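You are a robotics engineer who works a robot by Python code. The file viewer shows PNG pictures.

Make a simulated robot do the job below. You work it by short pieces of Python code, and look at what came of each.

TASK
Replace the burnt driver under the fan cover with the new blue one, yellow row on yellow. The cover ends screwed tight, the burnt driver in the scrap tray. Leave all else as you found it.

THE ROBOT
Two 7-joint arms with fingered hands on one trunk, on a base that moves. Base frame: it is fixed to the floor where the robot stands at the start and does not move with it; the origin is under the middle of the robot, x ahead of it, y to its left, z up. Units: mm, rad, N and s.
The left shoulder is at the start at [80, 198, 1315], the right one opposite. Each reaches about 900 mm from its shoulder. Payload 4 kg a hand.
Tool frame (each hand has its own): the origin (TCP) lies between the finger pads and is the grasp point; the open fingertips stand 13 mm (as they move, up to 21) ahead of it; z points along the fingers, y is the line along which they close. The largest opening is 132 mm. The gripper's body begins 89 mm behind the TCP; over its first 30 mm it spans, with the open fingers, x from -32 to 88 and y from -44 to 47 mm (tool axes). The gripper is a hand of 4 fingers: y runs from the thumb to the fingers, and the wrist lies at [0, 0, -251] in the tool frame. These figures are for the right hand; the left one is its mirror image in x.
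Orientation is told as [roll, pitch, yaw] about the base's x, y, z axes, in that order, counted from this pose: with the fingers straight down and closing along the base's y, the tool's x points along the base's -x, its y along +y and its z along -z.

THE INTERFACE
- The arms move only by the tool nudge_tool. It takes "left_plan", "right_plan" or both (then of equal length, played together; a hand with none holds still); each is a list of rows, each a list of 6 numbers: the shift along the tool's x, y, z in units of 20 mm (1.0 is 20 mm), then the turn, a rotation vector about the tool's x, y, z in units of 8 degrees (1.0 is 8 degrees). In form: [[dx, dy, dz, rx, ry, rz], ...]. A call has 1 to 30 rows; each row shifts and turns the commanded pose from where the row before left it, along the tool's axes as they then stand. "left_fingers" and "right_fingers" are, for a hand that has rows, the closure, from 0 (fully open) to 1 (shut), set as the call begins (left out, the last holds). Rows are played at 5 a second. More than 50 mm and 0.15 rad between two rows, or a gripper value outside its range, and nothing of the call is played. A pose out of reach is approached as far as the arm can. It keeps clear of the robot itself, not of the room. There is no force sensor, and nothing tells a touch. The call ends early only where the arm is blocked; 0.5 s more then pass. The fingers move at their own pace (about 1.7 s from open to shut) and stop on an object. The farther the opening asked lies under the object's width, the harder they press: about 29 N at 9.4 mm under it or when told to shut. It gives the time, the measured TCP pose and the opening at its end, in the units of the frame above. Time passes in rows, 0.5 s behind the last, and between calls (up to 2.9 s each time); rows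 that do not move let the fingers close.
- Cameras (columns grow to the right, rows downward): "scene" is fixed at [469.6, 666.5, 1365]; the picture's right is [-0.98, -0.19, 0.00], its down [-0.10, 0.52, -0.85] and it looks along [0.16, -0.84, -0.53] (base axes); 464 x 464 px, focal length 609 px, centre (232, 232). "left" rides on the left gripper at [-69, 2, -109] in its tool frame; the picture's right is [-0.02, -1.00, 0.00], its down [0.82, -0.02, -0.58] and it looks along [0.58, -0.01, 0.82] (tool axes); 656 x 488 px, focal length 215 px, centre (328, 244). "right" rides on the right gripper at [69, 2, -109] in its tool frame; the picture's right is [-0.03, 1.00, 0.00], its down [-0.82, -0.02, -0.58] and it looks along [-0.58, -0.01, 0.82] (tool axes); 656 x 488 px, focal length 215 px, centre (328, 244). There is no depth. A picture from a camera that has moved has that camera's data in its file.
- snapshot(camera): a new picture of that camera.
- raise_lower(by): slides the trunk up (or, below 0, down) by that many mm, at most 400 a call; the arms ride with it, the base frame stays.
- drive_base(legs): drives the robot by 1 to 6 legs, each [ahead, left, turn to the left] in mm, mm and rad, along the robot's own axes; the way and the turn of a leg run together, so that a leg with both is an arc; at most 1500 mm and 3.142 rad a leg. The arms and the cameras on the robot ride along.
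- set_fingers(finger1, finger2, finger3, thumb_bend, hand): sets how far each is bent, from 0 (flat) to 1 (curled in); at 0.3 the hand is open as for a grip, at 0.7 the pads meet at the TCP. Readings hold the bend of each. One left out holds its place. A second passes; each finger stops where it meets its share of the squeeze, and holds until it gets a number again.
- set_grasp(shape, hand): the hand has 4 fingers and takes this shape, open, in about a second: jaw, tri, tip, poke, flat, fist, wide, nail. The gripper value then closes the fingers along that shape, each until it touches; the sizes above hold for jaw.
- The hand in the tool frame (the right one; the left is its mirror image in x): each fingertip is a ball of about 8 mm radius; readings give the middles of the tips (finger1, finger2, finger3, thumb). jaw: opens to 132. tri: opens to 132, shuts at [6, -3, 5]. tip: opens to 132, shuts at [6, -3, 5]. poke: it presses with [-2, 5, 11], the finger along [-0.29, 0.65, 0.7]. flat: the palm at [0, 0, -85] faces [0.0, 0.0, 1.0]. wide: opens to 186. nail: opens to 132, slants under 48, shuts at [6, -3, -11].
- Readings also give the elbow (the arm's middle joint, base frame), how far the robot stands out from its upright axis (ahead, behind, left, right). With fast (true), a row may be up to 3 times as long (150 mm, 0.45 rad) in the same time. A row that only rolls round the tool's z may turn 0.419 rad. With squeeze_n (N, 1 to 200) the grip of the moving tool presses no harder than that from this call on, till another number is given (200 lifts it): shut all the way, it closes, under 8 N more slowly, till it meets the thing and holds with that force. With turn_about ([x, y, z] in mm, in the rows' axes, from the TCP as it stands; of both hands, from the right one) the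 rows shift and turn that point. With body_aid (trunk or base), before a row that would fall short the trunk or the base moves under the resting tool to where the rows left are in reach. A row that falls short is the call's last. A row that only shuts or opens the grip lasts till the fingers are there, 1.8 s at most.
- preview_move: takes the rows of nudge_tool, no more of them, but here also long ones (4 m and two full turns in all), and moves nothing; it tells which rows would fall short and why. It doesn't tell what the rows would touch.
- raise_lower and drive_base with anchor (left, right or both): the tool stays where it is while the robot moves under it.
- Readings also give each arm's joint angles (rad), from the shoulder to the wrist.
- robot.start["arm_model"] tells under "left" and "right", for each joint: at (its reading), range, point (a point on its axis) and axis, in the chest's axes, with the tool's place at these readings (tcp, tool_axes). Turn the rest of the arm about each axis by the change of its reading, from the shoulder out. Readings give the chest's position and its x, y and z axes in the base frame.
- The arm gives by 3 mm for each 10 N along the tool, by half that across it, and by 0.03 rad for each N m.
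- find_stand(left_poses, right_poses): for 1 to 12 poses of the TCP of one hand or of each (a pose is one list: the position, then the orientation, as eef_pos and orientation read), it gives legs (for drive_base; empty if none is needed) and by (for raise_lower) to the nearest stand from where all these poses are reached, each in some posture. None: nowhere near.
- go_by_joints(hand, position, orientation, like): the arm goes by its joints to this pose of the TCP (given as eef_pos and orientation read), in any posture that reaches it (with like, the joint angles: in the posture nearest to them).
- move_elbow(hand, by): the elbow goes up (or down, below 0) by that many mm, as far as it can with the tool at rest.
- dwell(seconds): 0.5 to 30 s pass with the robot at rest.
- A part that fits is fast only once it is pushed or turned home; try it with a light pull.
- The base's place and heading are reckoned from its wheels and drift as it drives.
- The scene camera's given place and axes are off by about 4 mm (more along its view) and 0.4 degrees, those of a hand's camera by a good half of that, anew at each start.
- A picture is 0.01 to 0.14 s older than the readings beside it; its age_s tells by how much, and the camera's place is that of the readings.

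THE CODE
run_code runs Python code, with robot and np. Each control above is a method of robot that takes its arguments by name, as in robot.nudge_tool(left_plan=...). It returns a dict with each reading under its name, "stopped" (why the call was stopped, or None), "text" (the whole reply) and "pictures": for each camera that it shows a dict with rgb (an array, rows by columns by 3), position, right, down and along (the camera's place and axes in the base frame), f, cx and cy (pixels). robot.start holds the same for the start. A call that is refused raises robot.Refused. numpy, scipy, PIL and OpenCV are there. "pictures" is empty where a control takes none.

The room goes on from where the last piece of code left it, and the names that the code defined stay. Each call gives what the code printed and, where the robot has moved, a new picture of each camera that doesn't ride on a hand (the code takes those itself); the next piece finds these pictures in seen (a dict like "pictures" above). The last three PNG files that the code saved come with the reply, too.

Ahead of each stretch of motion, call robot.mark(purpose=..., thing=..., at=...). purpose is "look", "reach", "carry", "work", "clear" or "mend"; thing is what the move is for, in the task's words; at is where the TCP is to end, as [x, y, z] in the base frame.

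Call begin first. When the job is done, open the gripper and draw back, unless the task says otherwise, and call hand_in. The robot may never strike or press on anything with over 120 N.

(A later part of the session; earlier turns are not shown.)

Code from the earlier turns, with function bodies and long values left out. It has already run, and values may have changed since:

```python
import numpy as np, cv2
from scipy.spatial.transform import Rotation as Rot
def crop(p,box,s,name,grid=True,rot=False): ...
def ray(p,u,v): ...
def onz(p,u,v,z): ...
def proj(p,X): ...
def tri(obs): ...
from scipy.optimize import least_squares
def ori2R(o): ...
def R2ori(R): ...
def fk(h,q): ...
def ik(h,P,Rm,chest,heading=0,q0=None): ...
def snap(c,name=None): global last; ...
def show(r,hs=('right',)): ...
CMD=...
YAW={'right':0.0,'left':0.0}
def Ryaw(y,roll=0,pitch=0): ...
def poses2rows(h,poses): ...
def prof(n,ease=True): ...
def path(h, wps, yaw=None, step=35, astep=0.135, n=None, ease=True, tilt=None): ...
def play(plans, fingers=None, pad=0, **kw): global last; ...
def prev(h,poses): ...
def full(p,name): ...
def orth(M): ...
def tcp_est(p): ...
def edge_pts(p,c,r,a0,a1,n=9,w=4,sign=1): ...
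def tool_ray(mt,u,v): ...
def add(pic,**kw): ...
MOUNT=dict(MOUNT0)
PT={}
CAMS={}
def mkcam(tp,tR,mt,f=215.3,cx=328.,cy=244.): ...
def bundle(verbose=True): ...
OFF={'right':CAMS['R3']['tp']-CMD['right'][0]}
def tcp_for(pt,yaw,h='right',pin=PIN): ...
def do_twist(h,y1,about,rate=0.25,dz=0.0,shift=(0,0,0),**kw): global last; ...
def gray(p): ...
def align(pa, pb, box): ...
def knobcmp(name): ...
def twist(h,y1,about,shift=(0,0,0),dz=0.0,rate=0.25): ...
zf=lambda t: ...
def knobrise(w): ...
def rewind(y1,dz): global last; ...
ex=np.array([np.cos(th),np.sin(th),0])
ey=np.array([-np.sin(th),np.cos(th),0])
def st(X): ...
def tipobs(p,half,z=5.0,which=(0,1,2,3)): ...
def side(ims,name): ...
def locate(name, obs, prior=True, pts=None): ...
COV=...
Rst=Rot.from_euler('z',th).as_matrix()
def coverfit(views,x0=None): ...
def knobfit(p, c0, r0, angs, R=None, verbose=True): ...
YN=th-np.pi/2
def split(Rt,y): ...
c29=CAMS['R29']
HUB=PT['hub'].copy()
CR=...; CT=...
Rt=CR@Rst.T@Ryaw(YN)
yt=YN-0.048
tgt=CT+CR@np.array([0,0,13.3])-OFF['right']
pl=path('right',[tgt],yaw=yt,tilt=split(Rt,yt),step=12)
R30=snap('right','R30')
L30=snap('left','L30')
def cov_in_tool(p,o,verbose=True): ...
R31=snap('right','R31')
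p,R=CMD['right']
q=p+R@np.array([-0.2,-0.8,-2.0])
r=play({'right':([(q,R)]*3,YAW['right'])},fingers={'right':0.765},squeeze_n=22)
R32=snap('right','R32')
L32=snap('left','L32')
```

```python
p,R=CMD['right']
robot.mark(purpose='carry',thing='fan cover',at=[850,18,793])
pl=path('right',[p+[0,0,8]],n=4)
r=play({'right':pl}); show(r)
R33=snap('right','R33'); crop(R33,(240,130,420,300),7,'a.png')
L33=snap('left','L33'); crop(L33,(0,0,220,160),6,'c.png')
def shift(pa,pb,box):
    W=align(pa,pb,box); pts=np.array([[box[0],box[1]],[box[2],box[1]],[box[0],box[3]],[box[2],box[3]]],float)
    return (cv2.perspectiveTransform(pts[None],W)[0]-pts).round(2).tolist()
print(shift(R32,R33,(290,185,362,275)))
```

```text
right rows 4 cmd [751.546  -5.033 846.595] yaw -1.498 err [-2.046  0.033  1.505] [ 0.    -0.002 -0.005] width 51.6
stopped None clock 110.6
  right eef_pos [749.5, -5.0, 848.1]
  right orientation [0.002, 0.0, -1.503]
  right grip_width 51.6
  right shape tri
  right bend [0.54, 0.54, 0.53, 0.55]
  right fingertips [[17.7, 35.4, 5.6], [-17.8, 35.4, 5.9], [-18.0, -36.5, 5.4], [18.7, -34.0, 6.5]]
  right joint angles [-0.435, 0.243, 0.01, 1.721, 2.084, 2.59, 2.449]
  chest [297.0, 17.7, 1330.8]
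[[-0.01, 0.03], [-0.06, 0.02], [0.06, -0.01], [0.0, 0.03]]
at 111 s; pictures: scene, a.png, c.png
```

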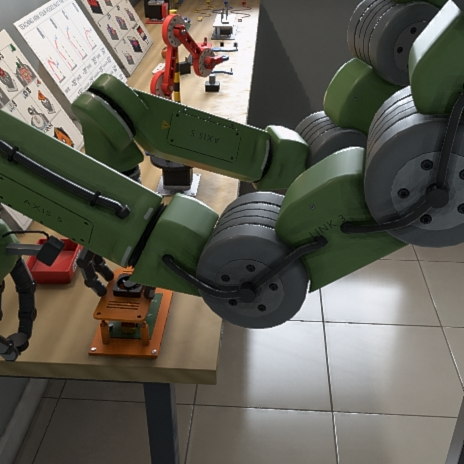

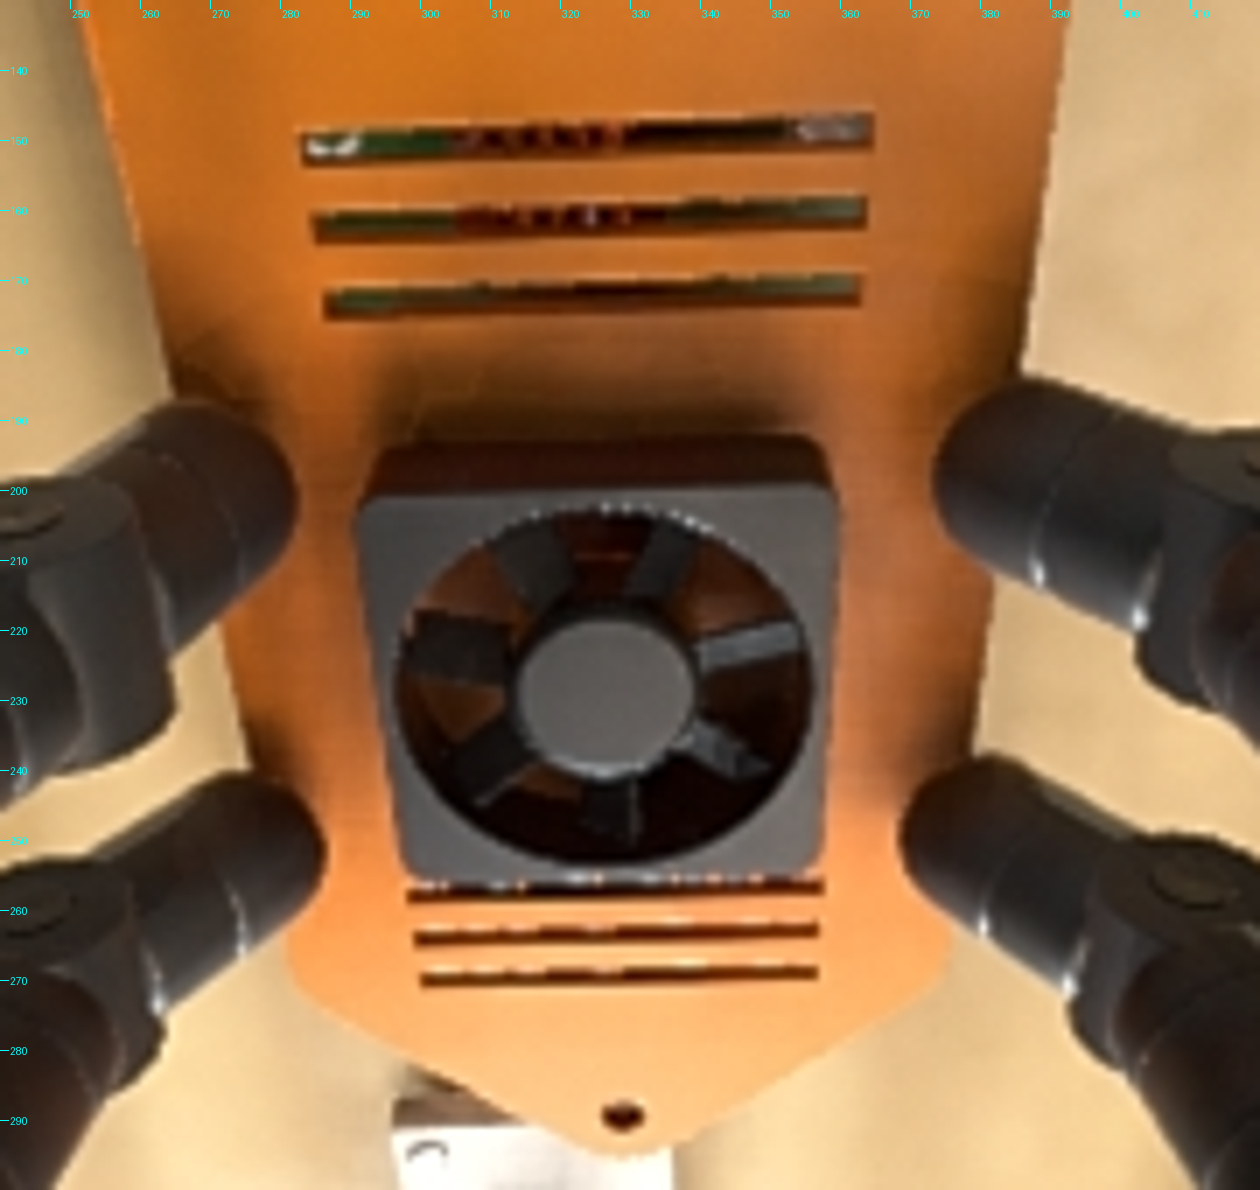

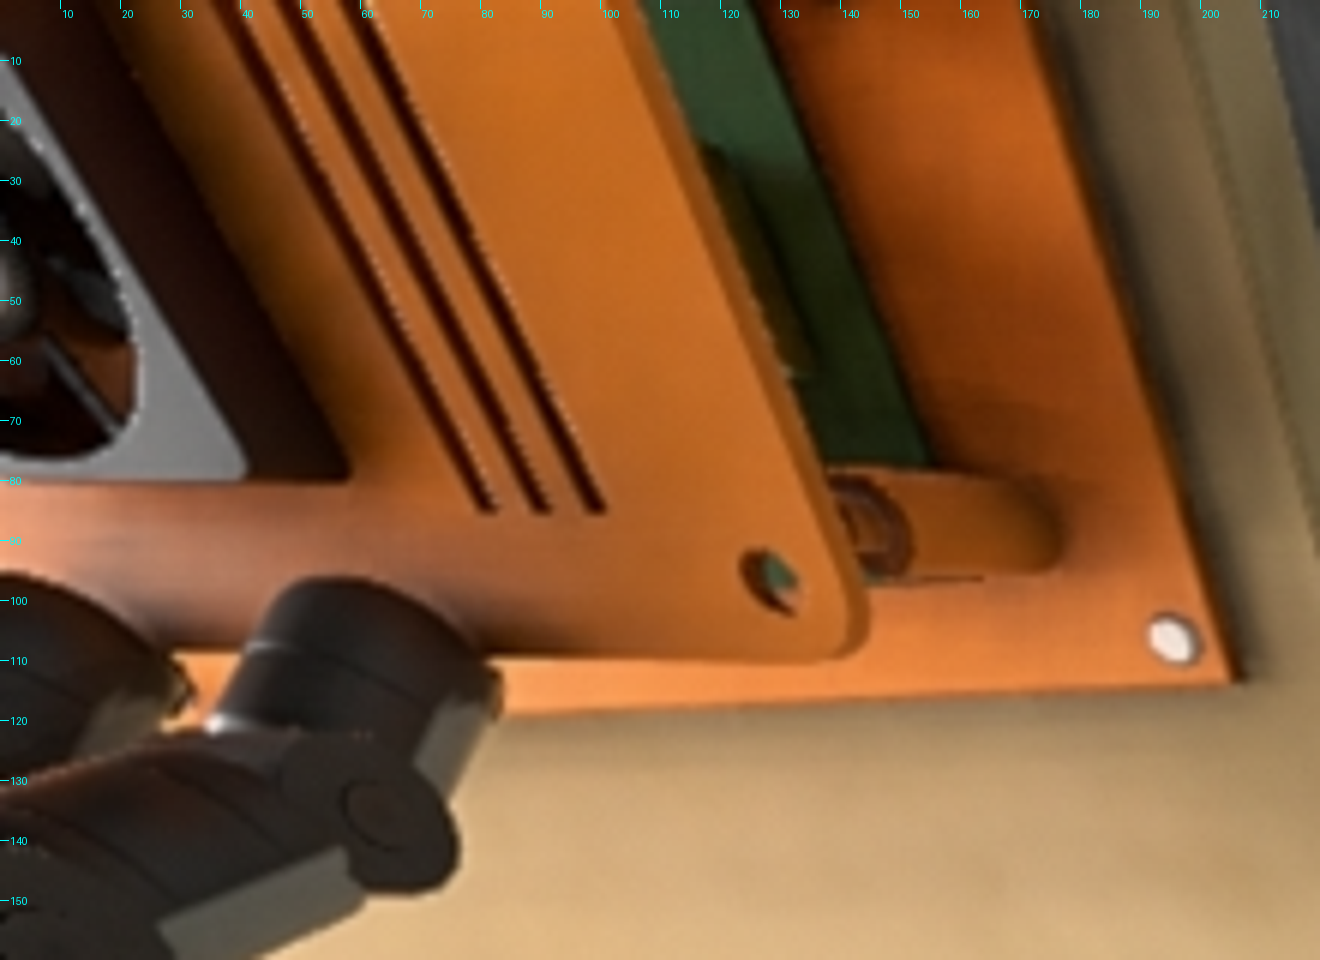

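```python
def W_(x,y,z): return np.array([*(HUB+x*ex+y*ey)[:2],z])
OFF['right']=np.array([-0.7,-0.7,1.6])
o33=dict(t1n=(283,151.2),t1f=(364.7,148.3),t3n=(286.2,173.6),t3f=(363,171),s1n=(300,269.9),s1f=(356.8,268.8),hub=(326.5,229.5),hS=(328.8,289.3))
tC,RC=cov_in_tool(R33,o33)
# bench height from the spare plate's thickness
c=CAMS['L25']; a=onz(c,305,232,PT['sNL'][2]-1.0); o,d=ray(c,305,227.3); t=((a-o)@ey)/(d@ey); print('bench z',(o+t*d)[2])
PARK=W_(112,12,777.8+tC[2]+3)-OFF['right']; print(PARK)
p,R=CMD['right']
pl=path('right',[W_(40,5,851),W_(85,10,842),PARK+[-2,0,22],PARK+[0,0,6]],yaw=YN,step=20)
poses=pl[0]+[(PARK+[0,0,2.5],pl[0][-1][1]),(PARK,pl[0][-1][1])]
for P,_ in poses: print(st(P).round(1))
prev('right',poses)
r=play({'right':(poses,YN)}); show(r)
R34=snap('right','R34'); full(R34,'right.png'); print(shift(R32,R34,(290,185,362,275)))
L34=snap('left','L34'); crop(L34,(0,0,260,260),5,'c.png')
```

```text
cover in tool [-0.273 -0.971 13.601  0.003  0.003 -0.004] res [ 0.1 -0.2 -0.2  0.1  0.  -0.2  0.1  0.  -0.1  0.1 -0.  -0.2 -0.1  0.3
  0.2 -0. ]
bench z 779.5930242900506
[857.28   20.349 792.801]
[ 14.3   1.6 848.7]
[ 29.9   3.7 850.7]
[ 47.3   5.9 850.7]
[ 65.4   7.9 847.9]
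[ 82.1   9.7 843.1]
[ 96.9  11.5 834.5]
[108.9  12.8 819.9]
[112.2  12.7 807.1]
[112.8  12.6 798.8]
[112.8  12.6 795.3]
[112.8  12.6 792.8]
every row is in reach
right fingertips at the last pose, as now bent (base frame): [[889.0, 42.0, 789.0], [893.0, 6.0, 789.0], [823.0, -2.0, 789.0], [820.0, 35.0, 789.0]]
right rows 11 cmd [857.28   20.349 792.801] yaw -1.45 err [-1.18  -0.549  4.999] [-0.002 -0.003 -0.001] width 51.6
stopped None clock 113.2
  right eef_pos [856.1, 19.8, 797.8]
  right orientation [0.003, -0.002, -1.451]
  right grip_width 51.6
  right shape tri
  right bend [0.54, 0.54, 0.53, 0.55]
  right fingertips [[17.7, 35.4, 5.6], [-17.8, 35.4, 5.9], [-18.0, -36.5, 5.4], [18.8, -34.3, 5.3]]
  right joint angles [-0.393, 0.651, -0.166, 1.176, 2.459, 2.035, 2.733]
  chest [296.7, 20.1, 1323.0]
[[-0.08, 0.18], [0.02, -0.07], [-0.08, 0.0], [0.0, -0.08]]
at 113 s; pictures: scene, right.png, c.png
```

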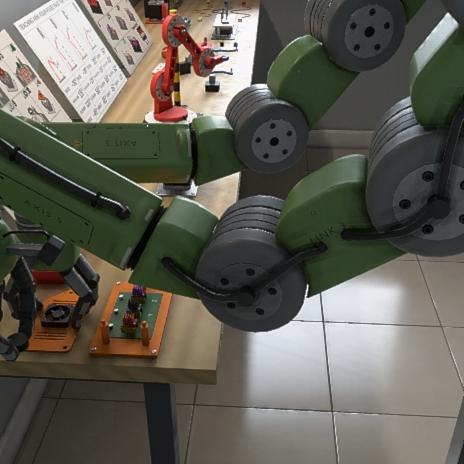

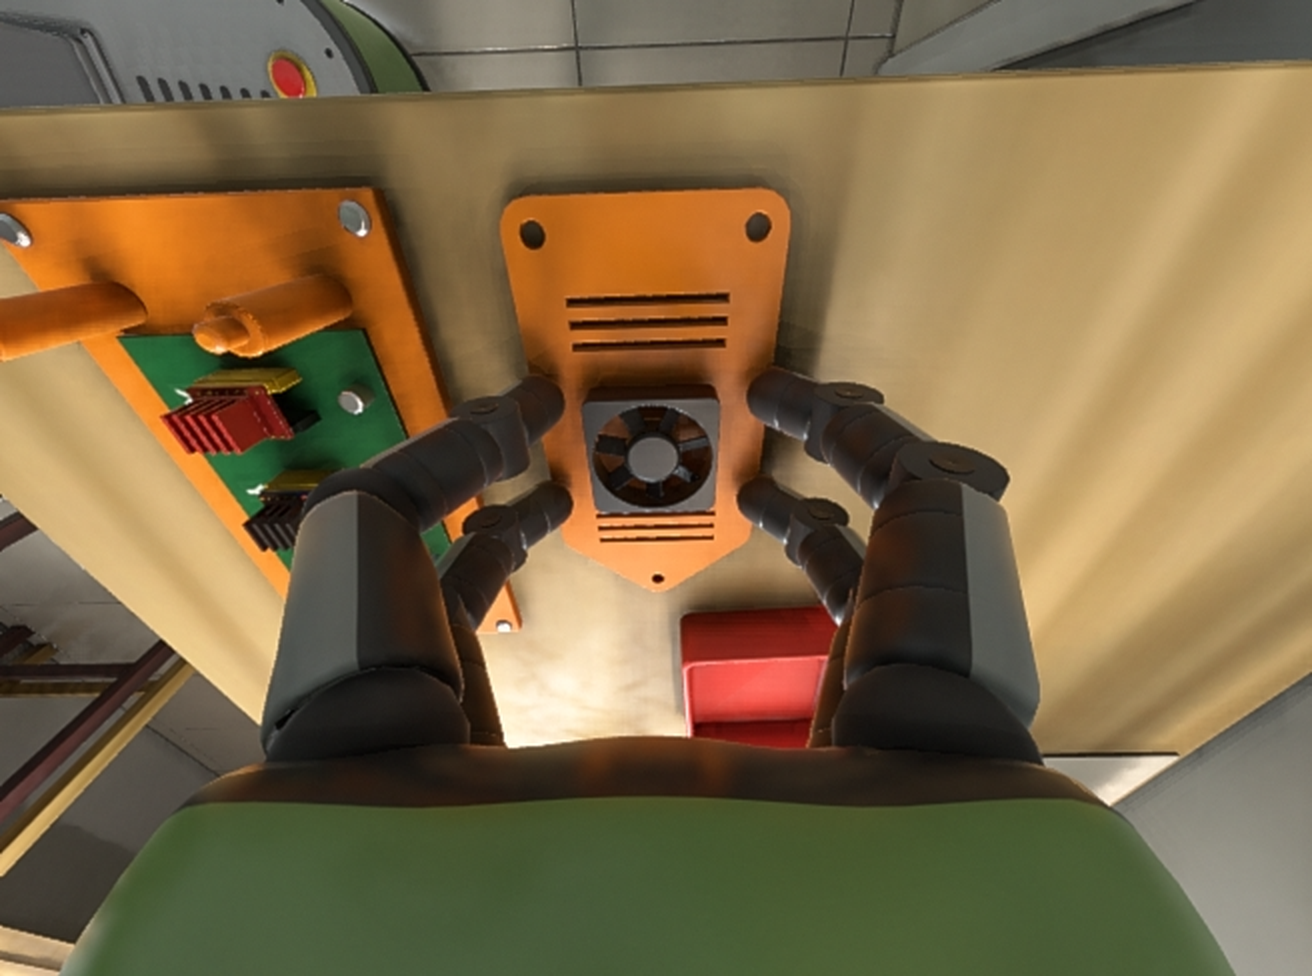

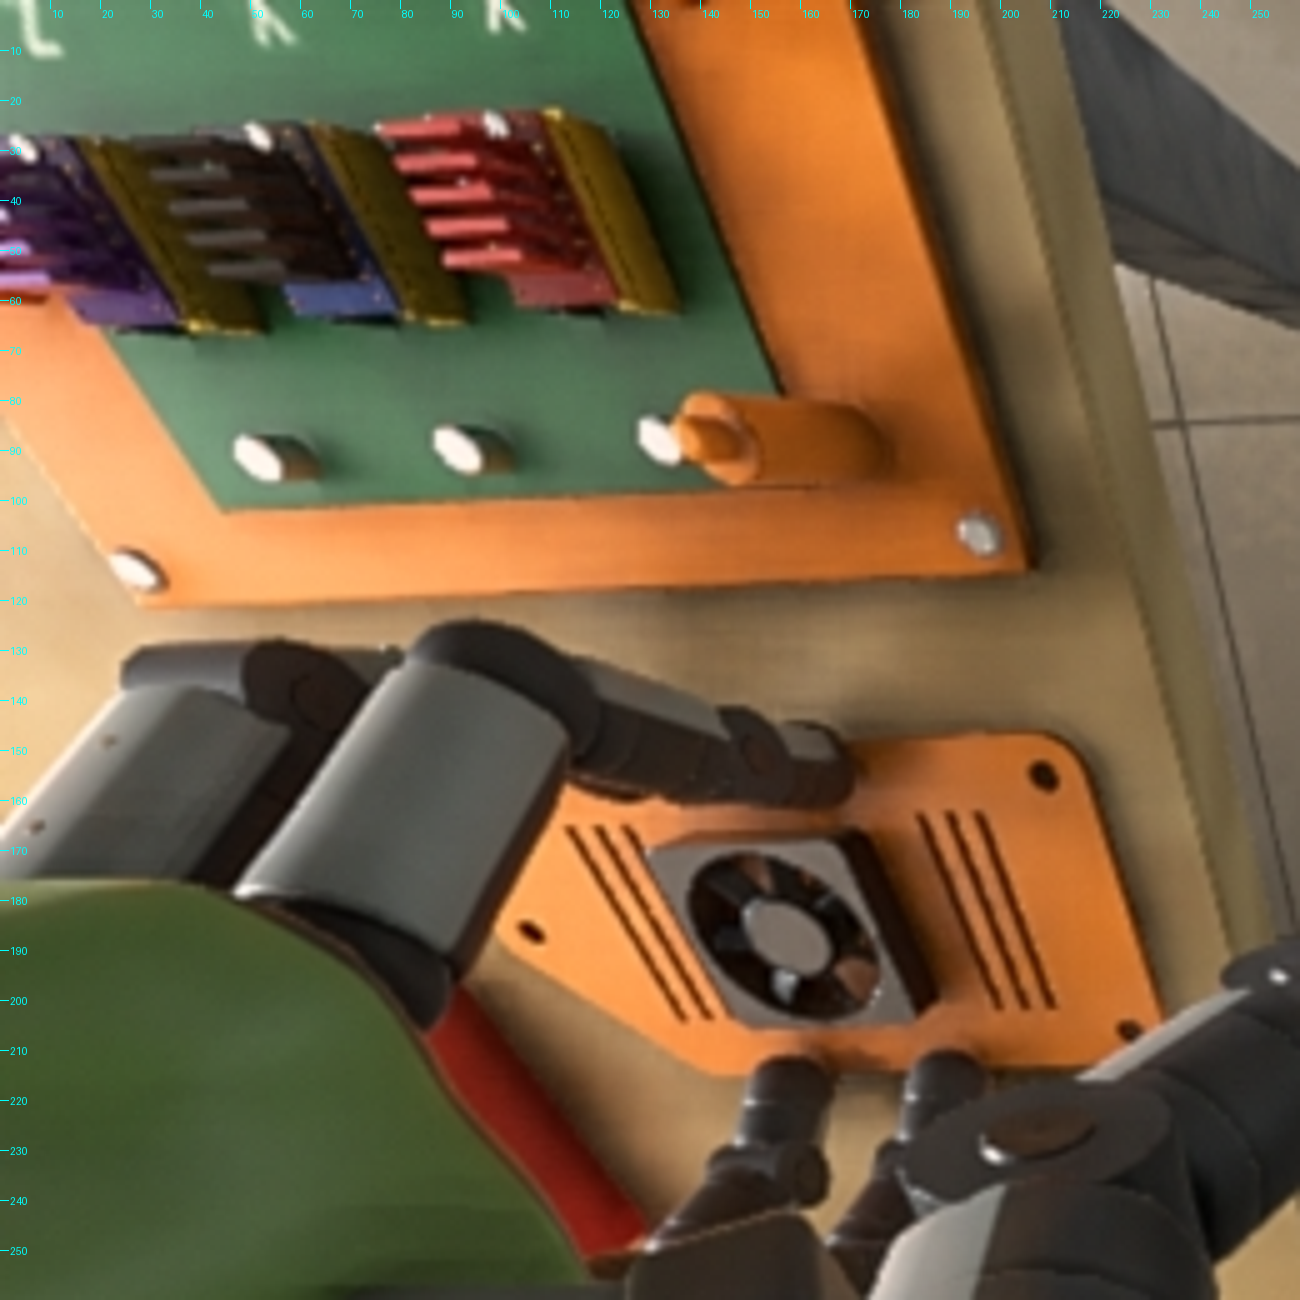

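```python
p,R=CMD['right']; REGRIP=[p+[0,0,3.0],R.copy()]
tgt=W_(0,-18,848)-OFF['right']
robot.mark(purpose='reach',thing='burnt driver',at=[float(x) for x in tgt])
pre=[(p+[0,0,2.5],R),(p+[0,0,3.5],R),(p+[0,0,8],R)]
keep=CMD['right']; CMD['right']=list(pre[-1])
pl=path('right',[p+[-3,-1,35],W_(75,0,855),tgt],step=24); CMD['right']=keep
poses=pre+pl[0]
for P,_ in poses: print(st(P).round(1))
r=play({'right':(poses,YN)},fingers={'right':0.55}); show(r)
R35=snap('right','R35'); full(R35,'right.png'); crop(R35,(270,120,390,270),8,'a.png')
L35=snap('left','L35'); crop(L35,(0,0,260,260),5,'c.png')
```

```text
[112.8  12.6 795.3]
[112.8  12.6 796.3]
[112.8  12.6 800.8]
[112.2  12.5 812.6]
[109.5  11.9 828.6]
[ 98.2   7.9 844. ]
[ 80.2   1.6 854.3]
[ 63.3  -3.3 855. ]
[ 45.5  -7.9 854.3]
[ 26.4 -12.2 852.3]
[ 10.2 -15.6 849. ]
[  0.8 -17.4 846.4]
right rows 12 cmd [749.72 -22.95 846.4 ] yaw -1.45 err [-0.62 -0.65  1.1 ] [ 0.    -0.003 -0.001] width 59.0
stopped None clock 116.1
  right eef_pos [749.1, -23.6, 847.5]
  right orientation [0.003, 0.0, -1.451]
  right grip_width 59.0
  right shape tri
  right bend [0.52, 0.52, 0.52, 0.52]
  right fingertips [[18.0, 38.6, 5.5], [-18.2, 37.5, 5.6], [-17.6, -37.4, 5.3], [19.2, -37.8, 4.8]]
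  right joint angles [-0.394, 0.194, 0.063, 1.747, 2.028, 2.658, 2.302]
  chest [296.7, 20.0, 1322.9]
at 116 s; pictures: scene, right.png, a.png, c.png
```

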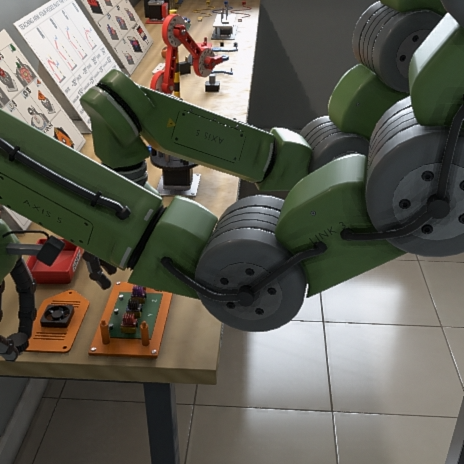

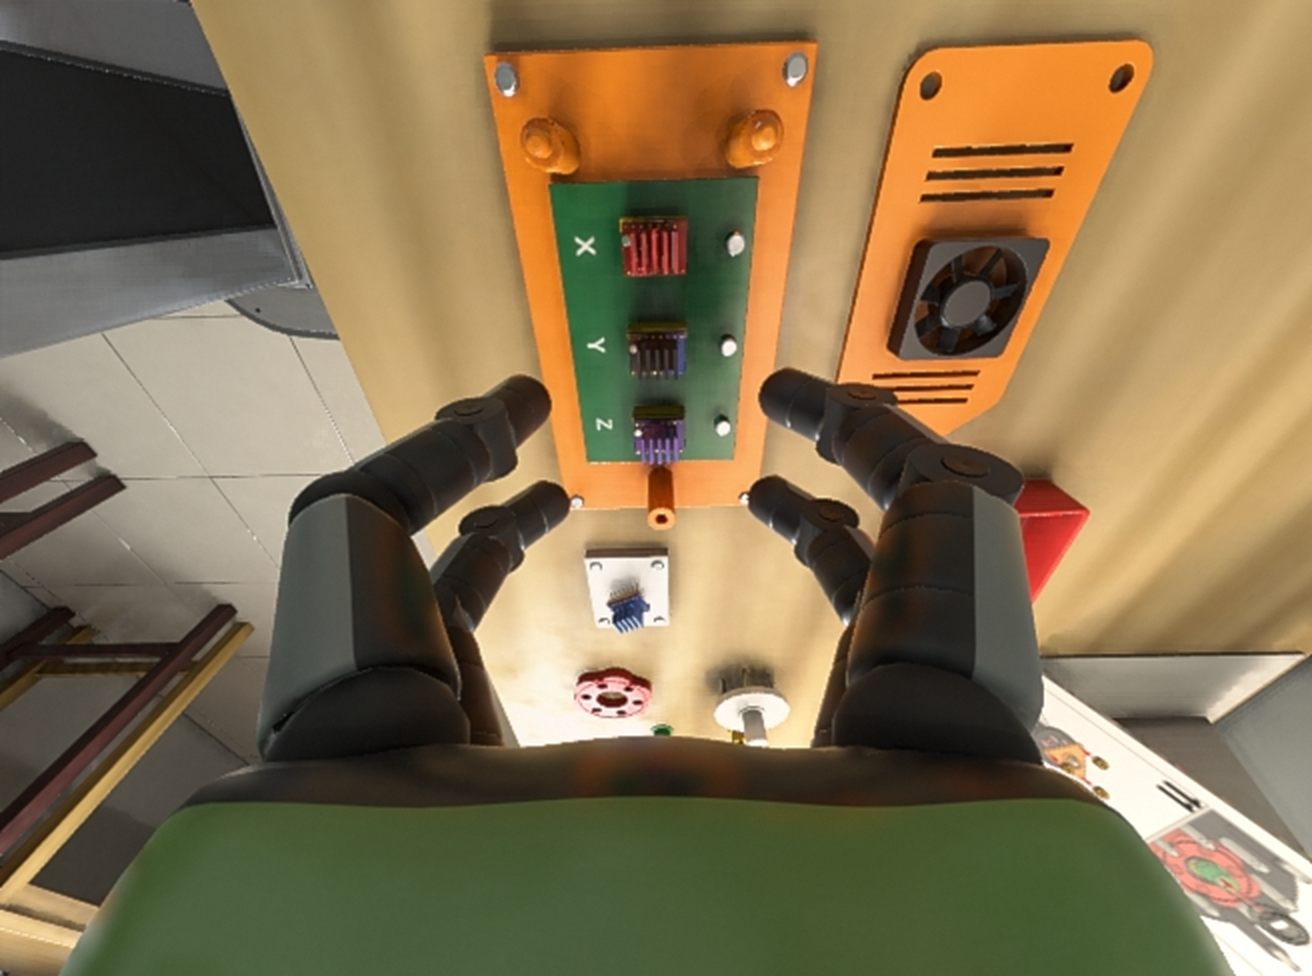

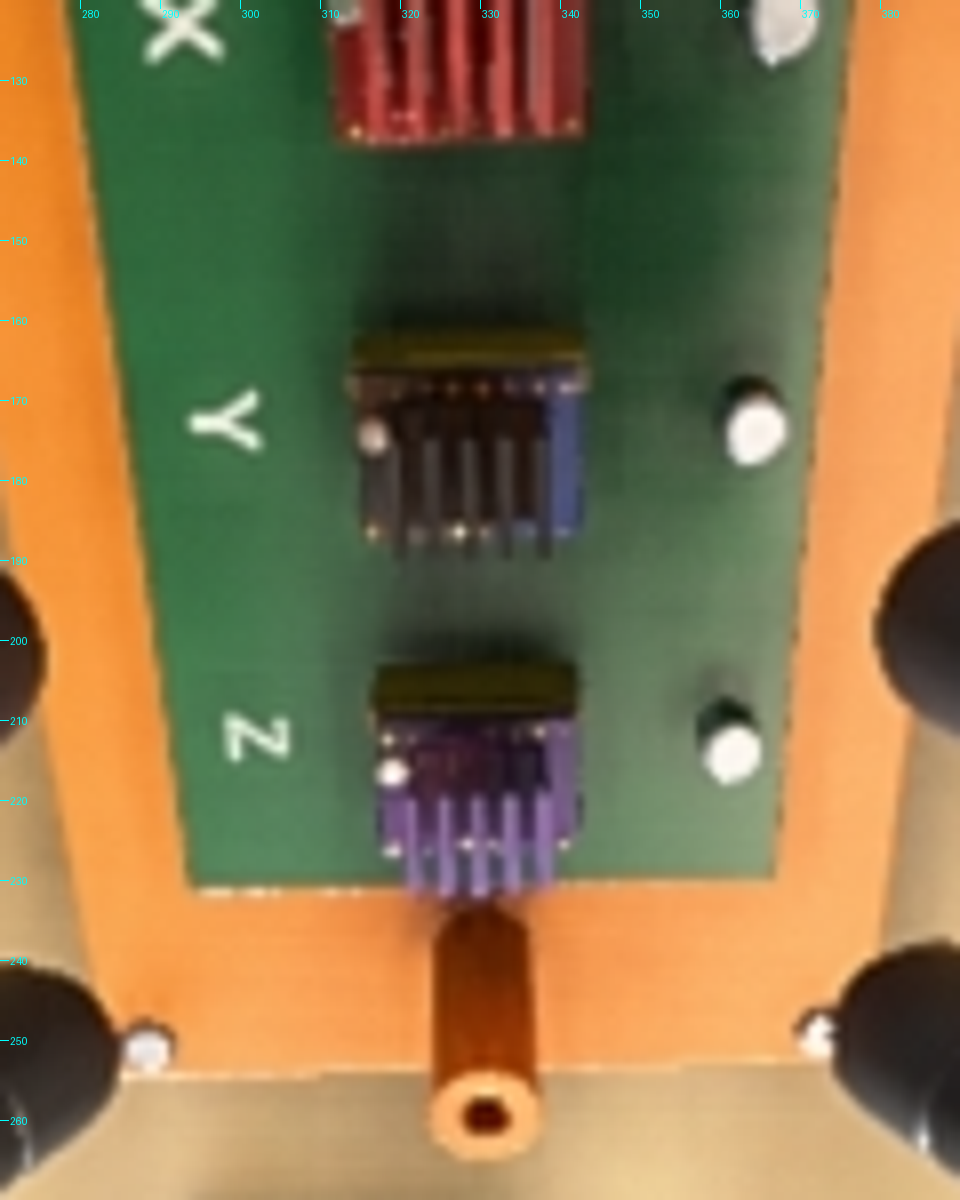

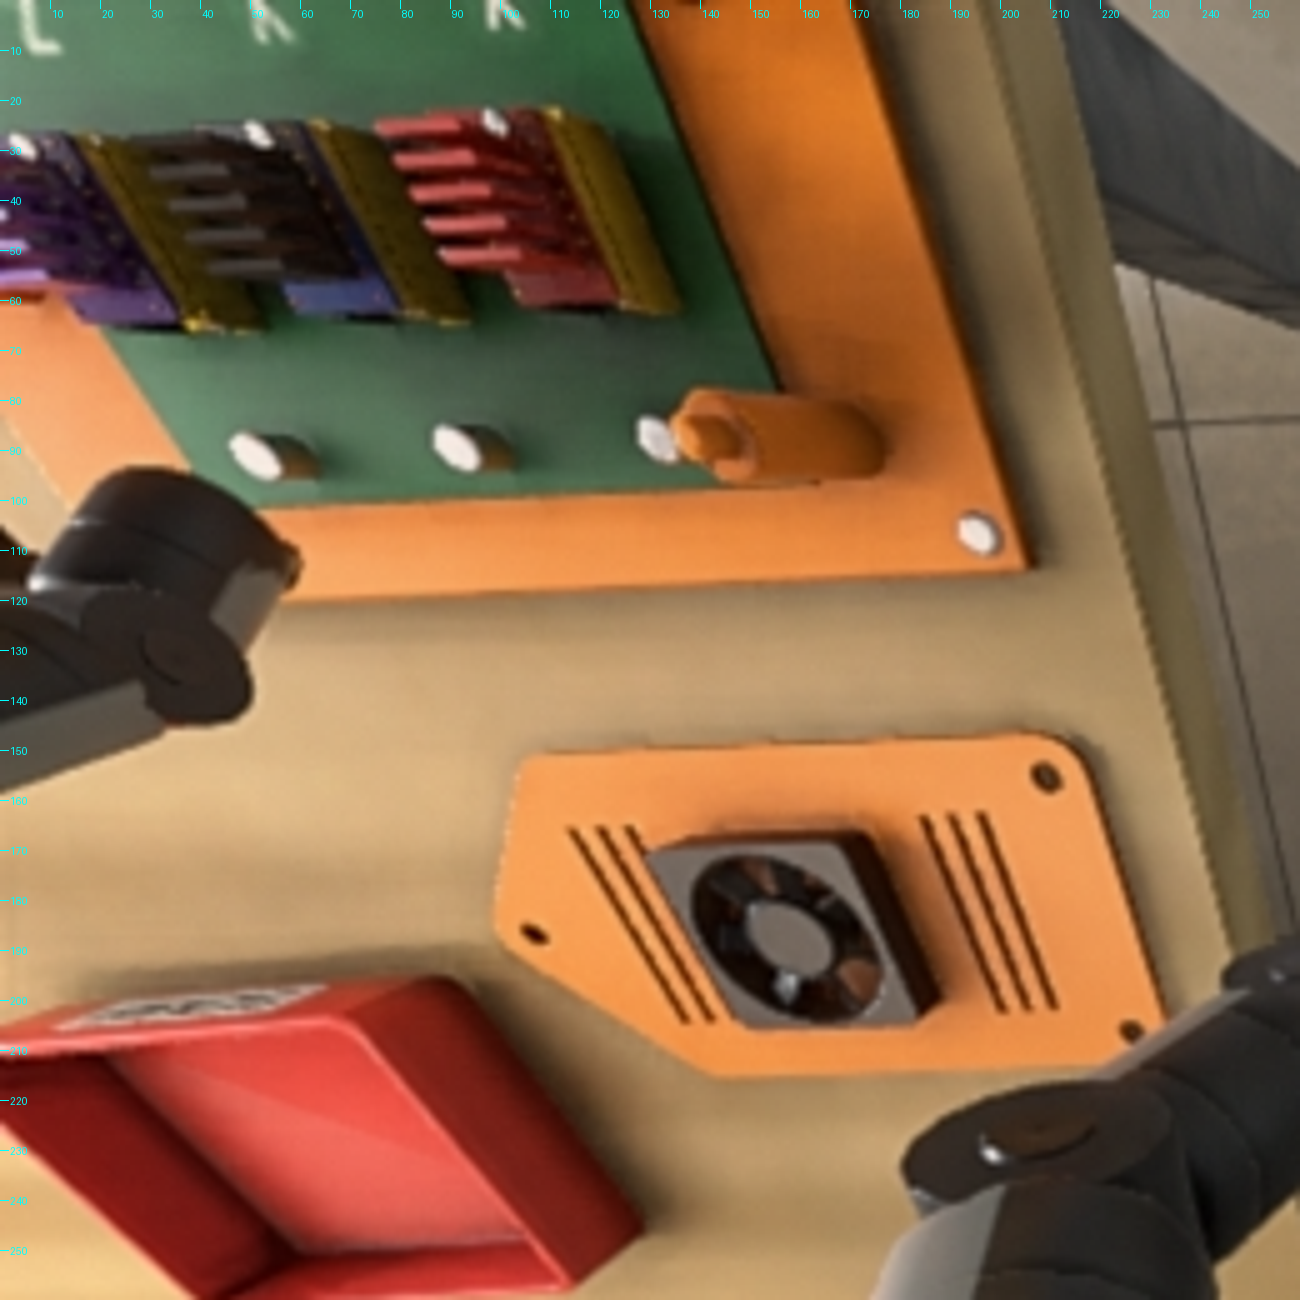

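```python
crop(R35,(300,100,380,200),12,'a.png')
crop(L35,(20,0,145,105),11,'b.png')
crop(R34,(60,150,210,290),8,'c.png')
```

```text
at 116 s; pictures: a.png, b.png, c.png
```

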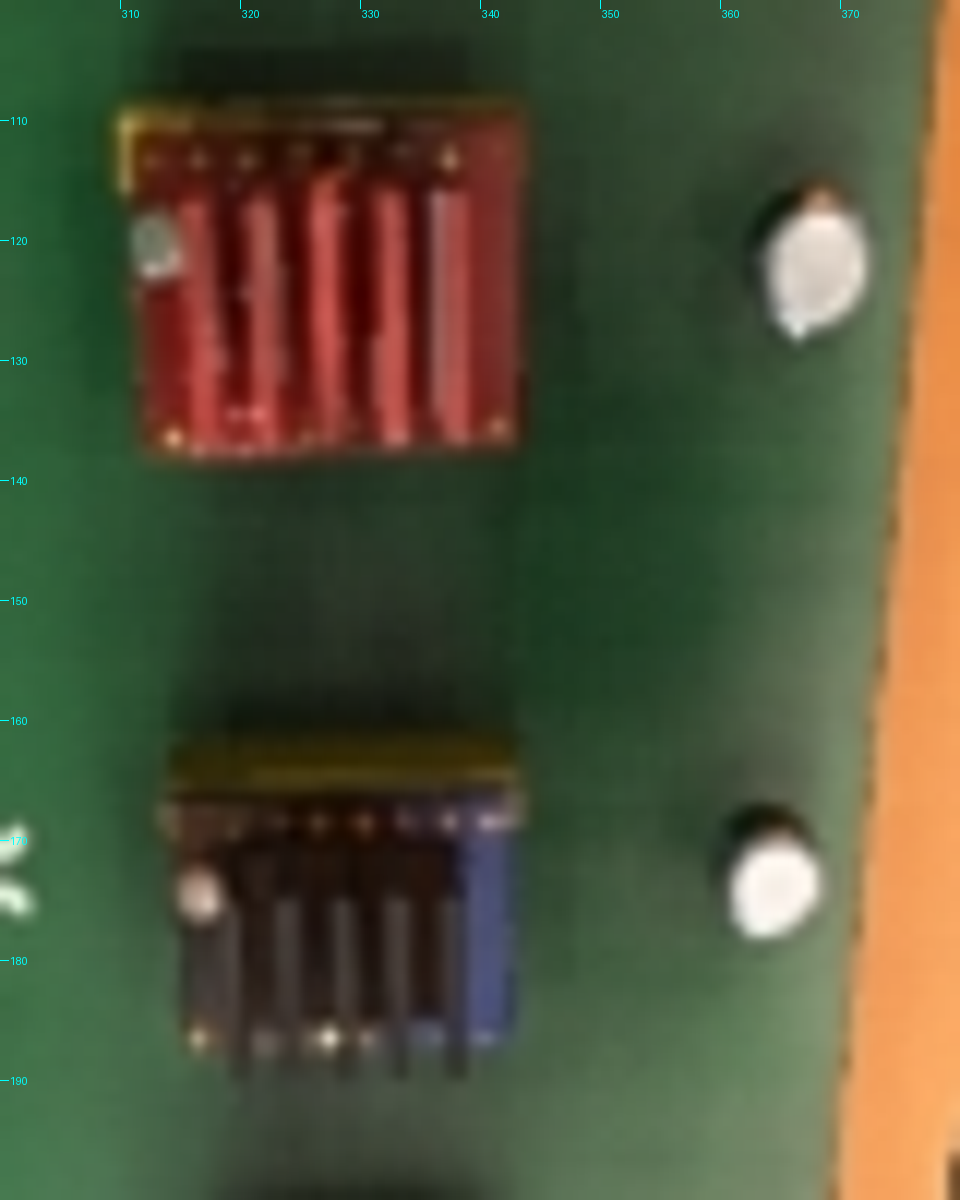

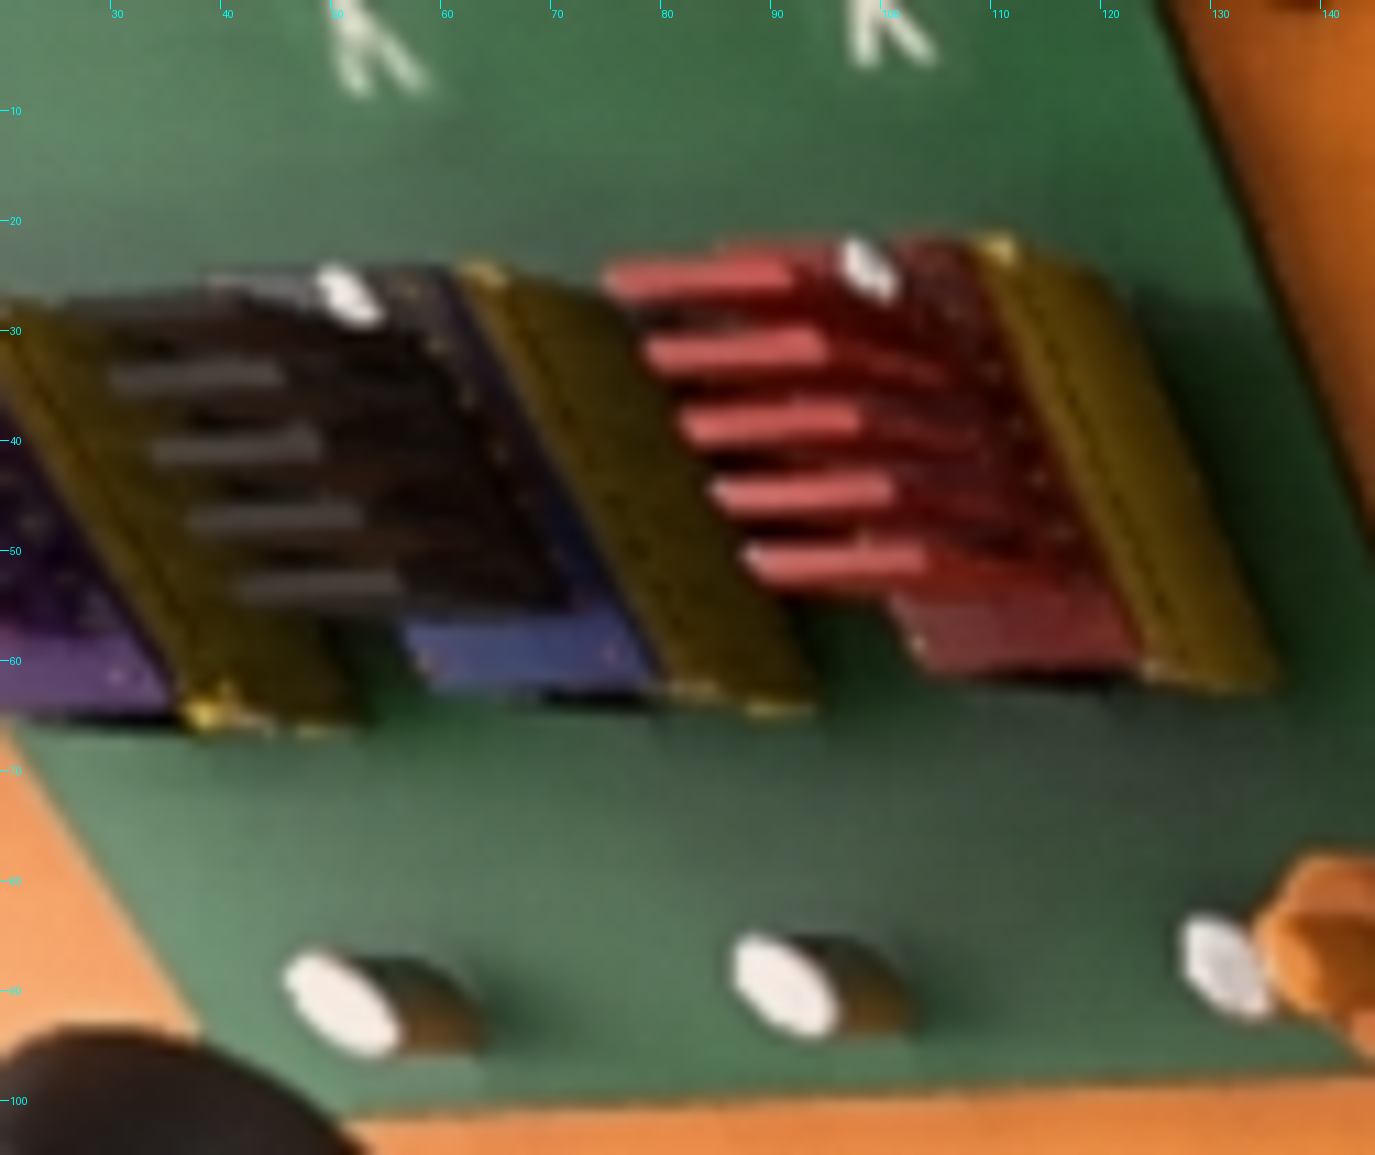

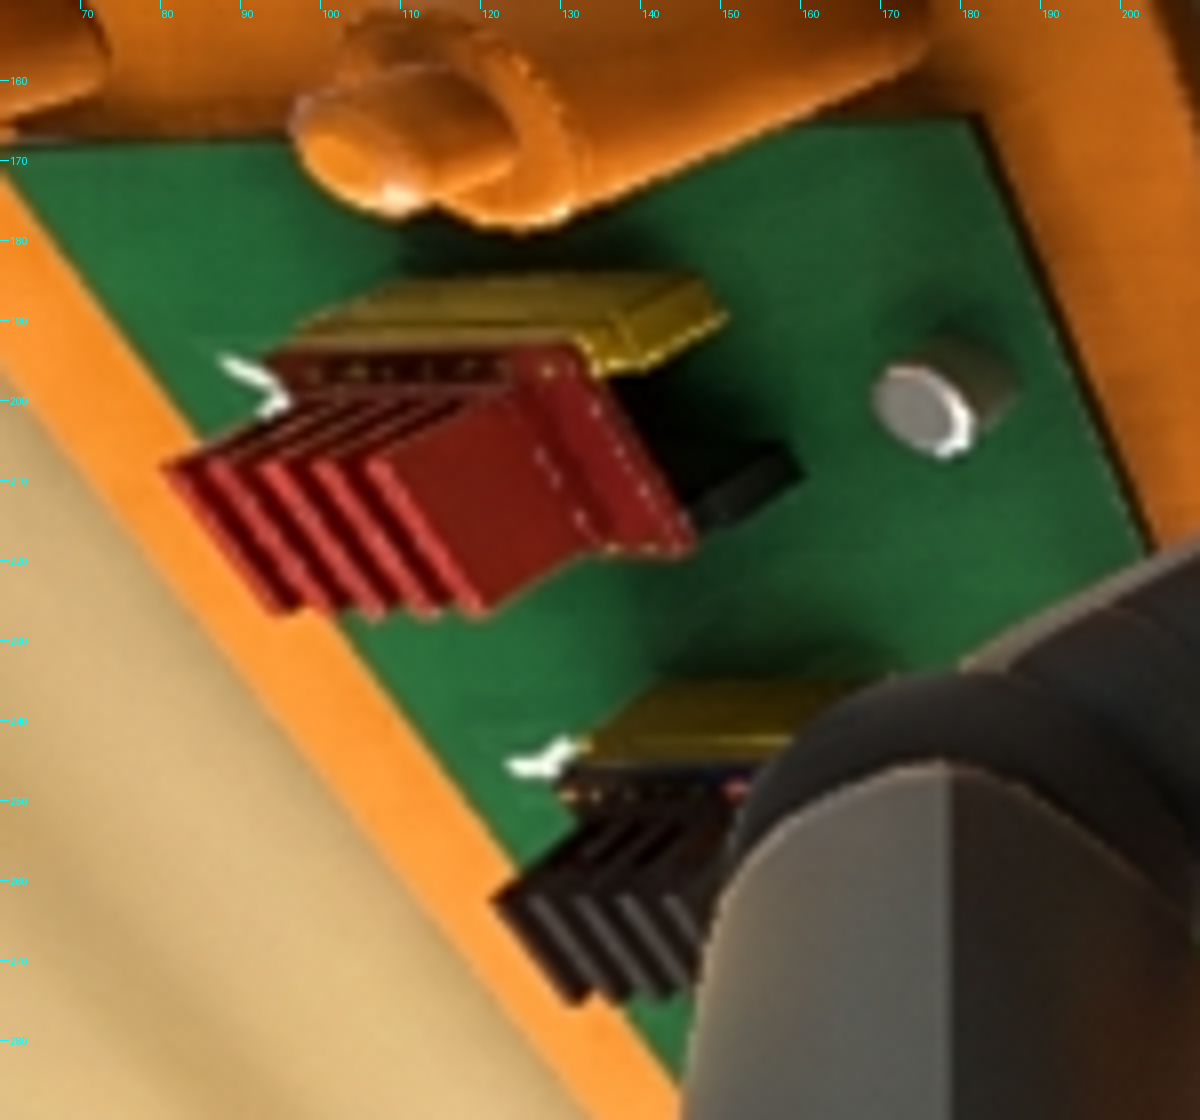

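```python
crop(R35,(235,15,415,105),7,'a.png')
crop(R35,(280,235,380,325),11,'b.png')
crop(R34,(0,85,200,185),6,'c.png')
```

```text
at 116 s; pictures: a.png, b.png, c.png
```

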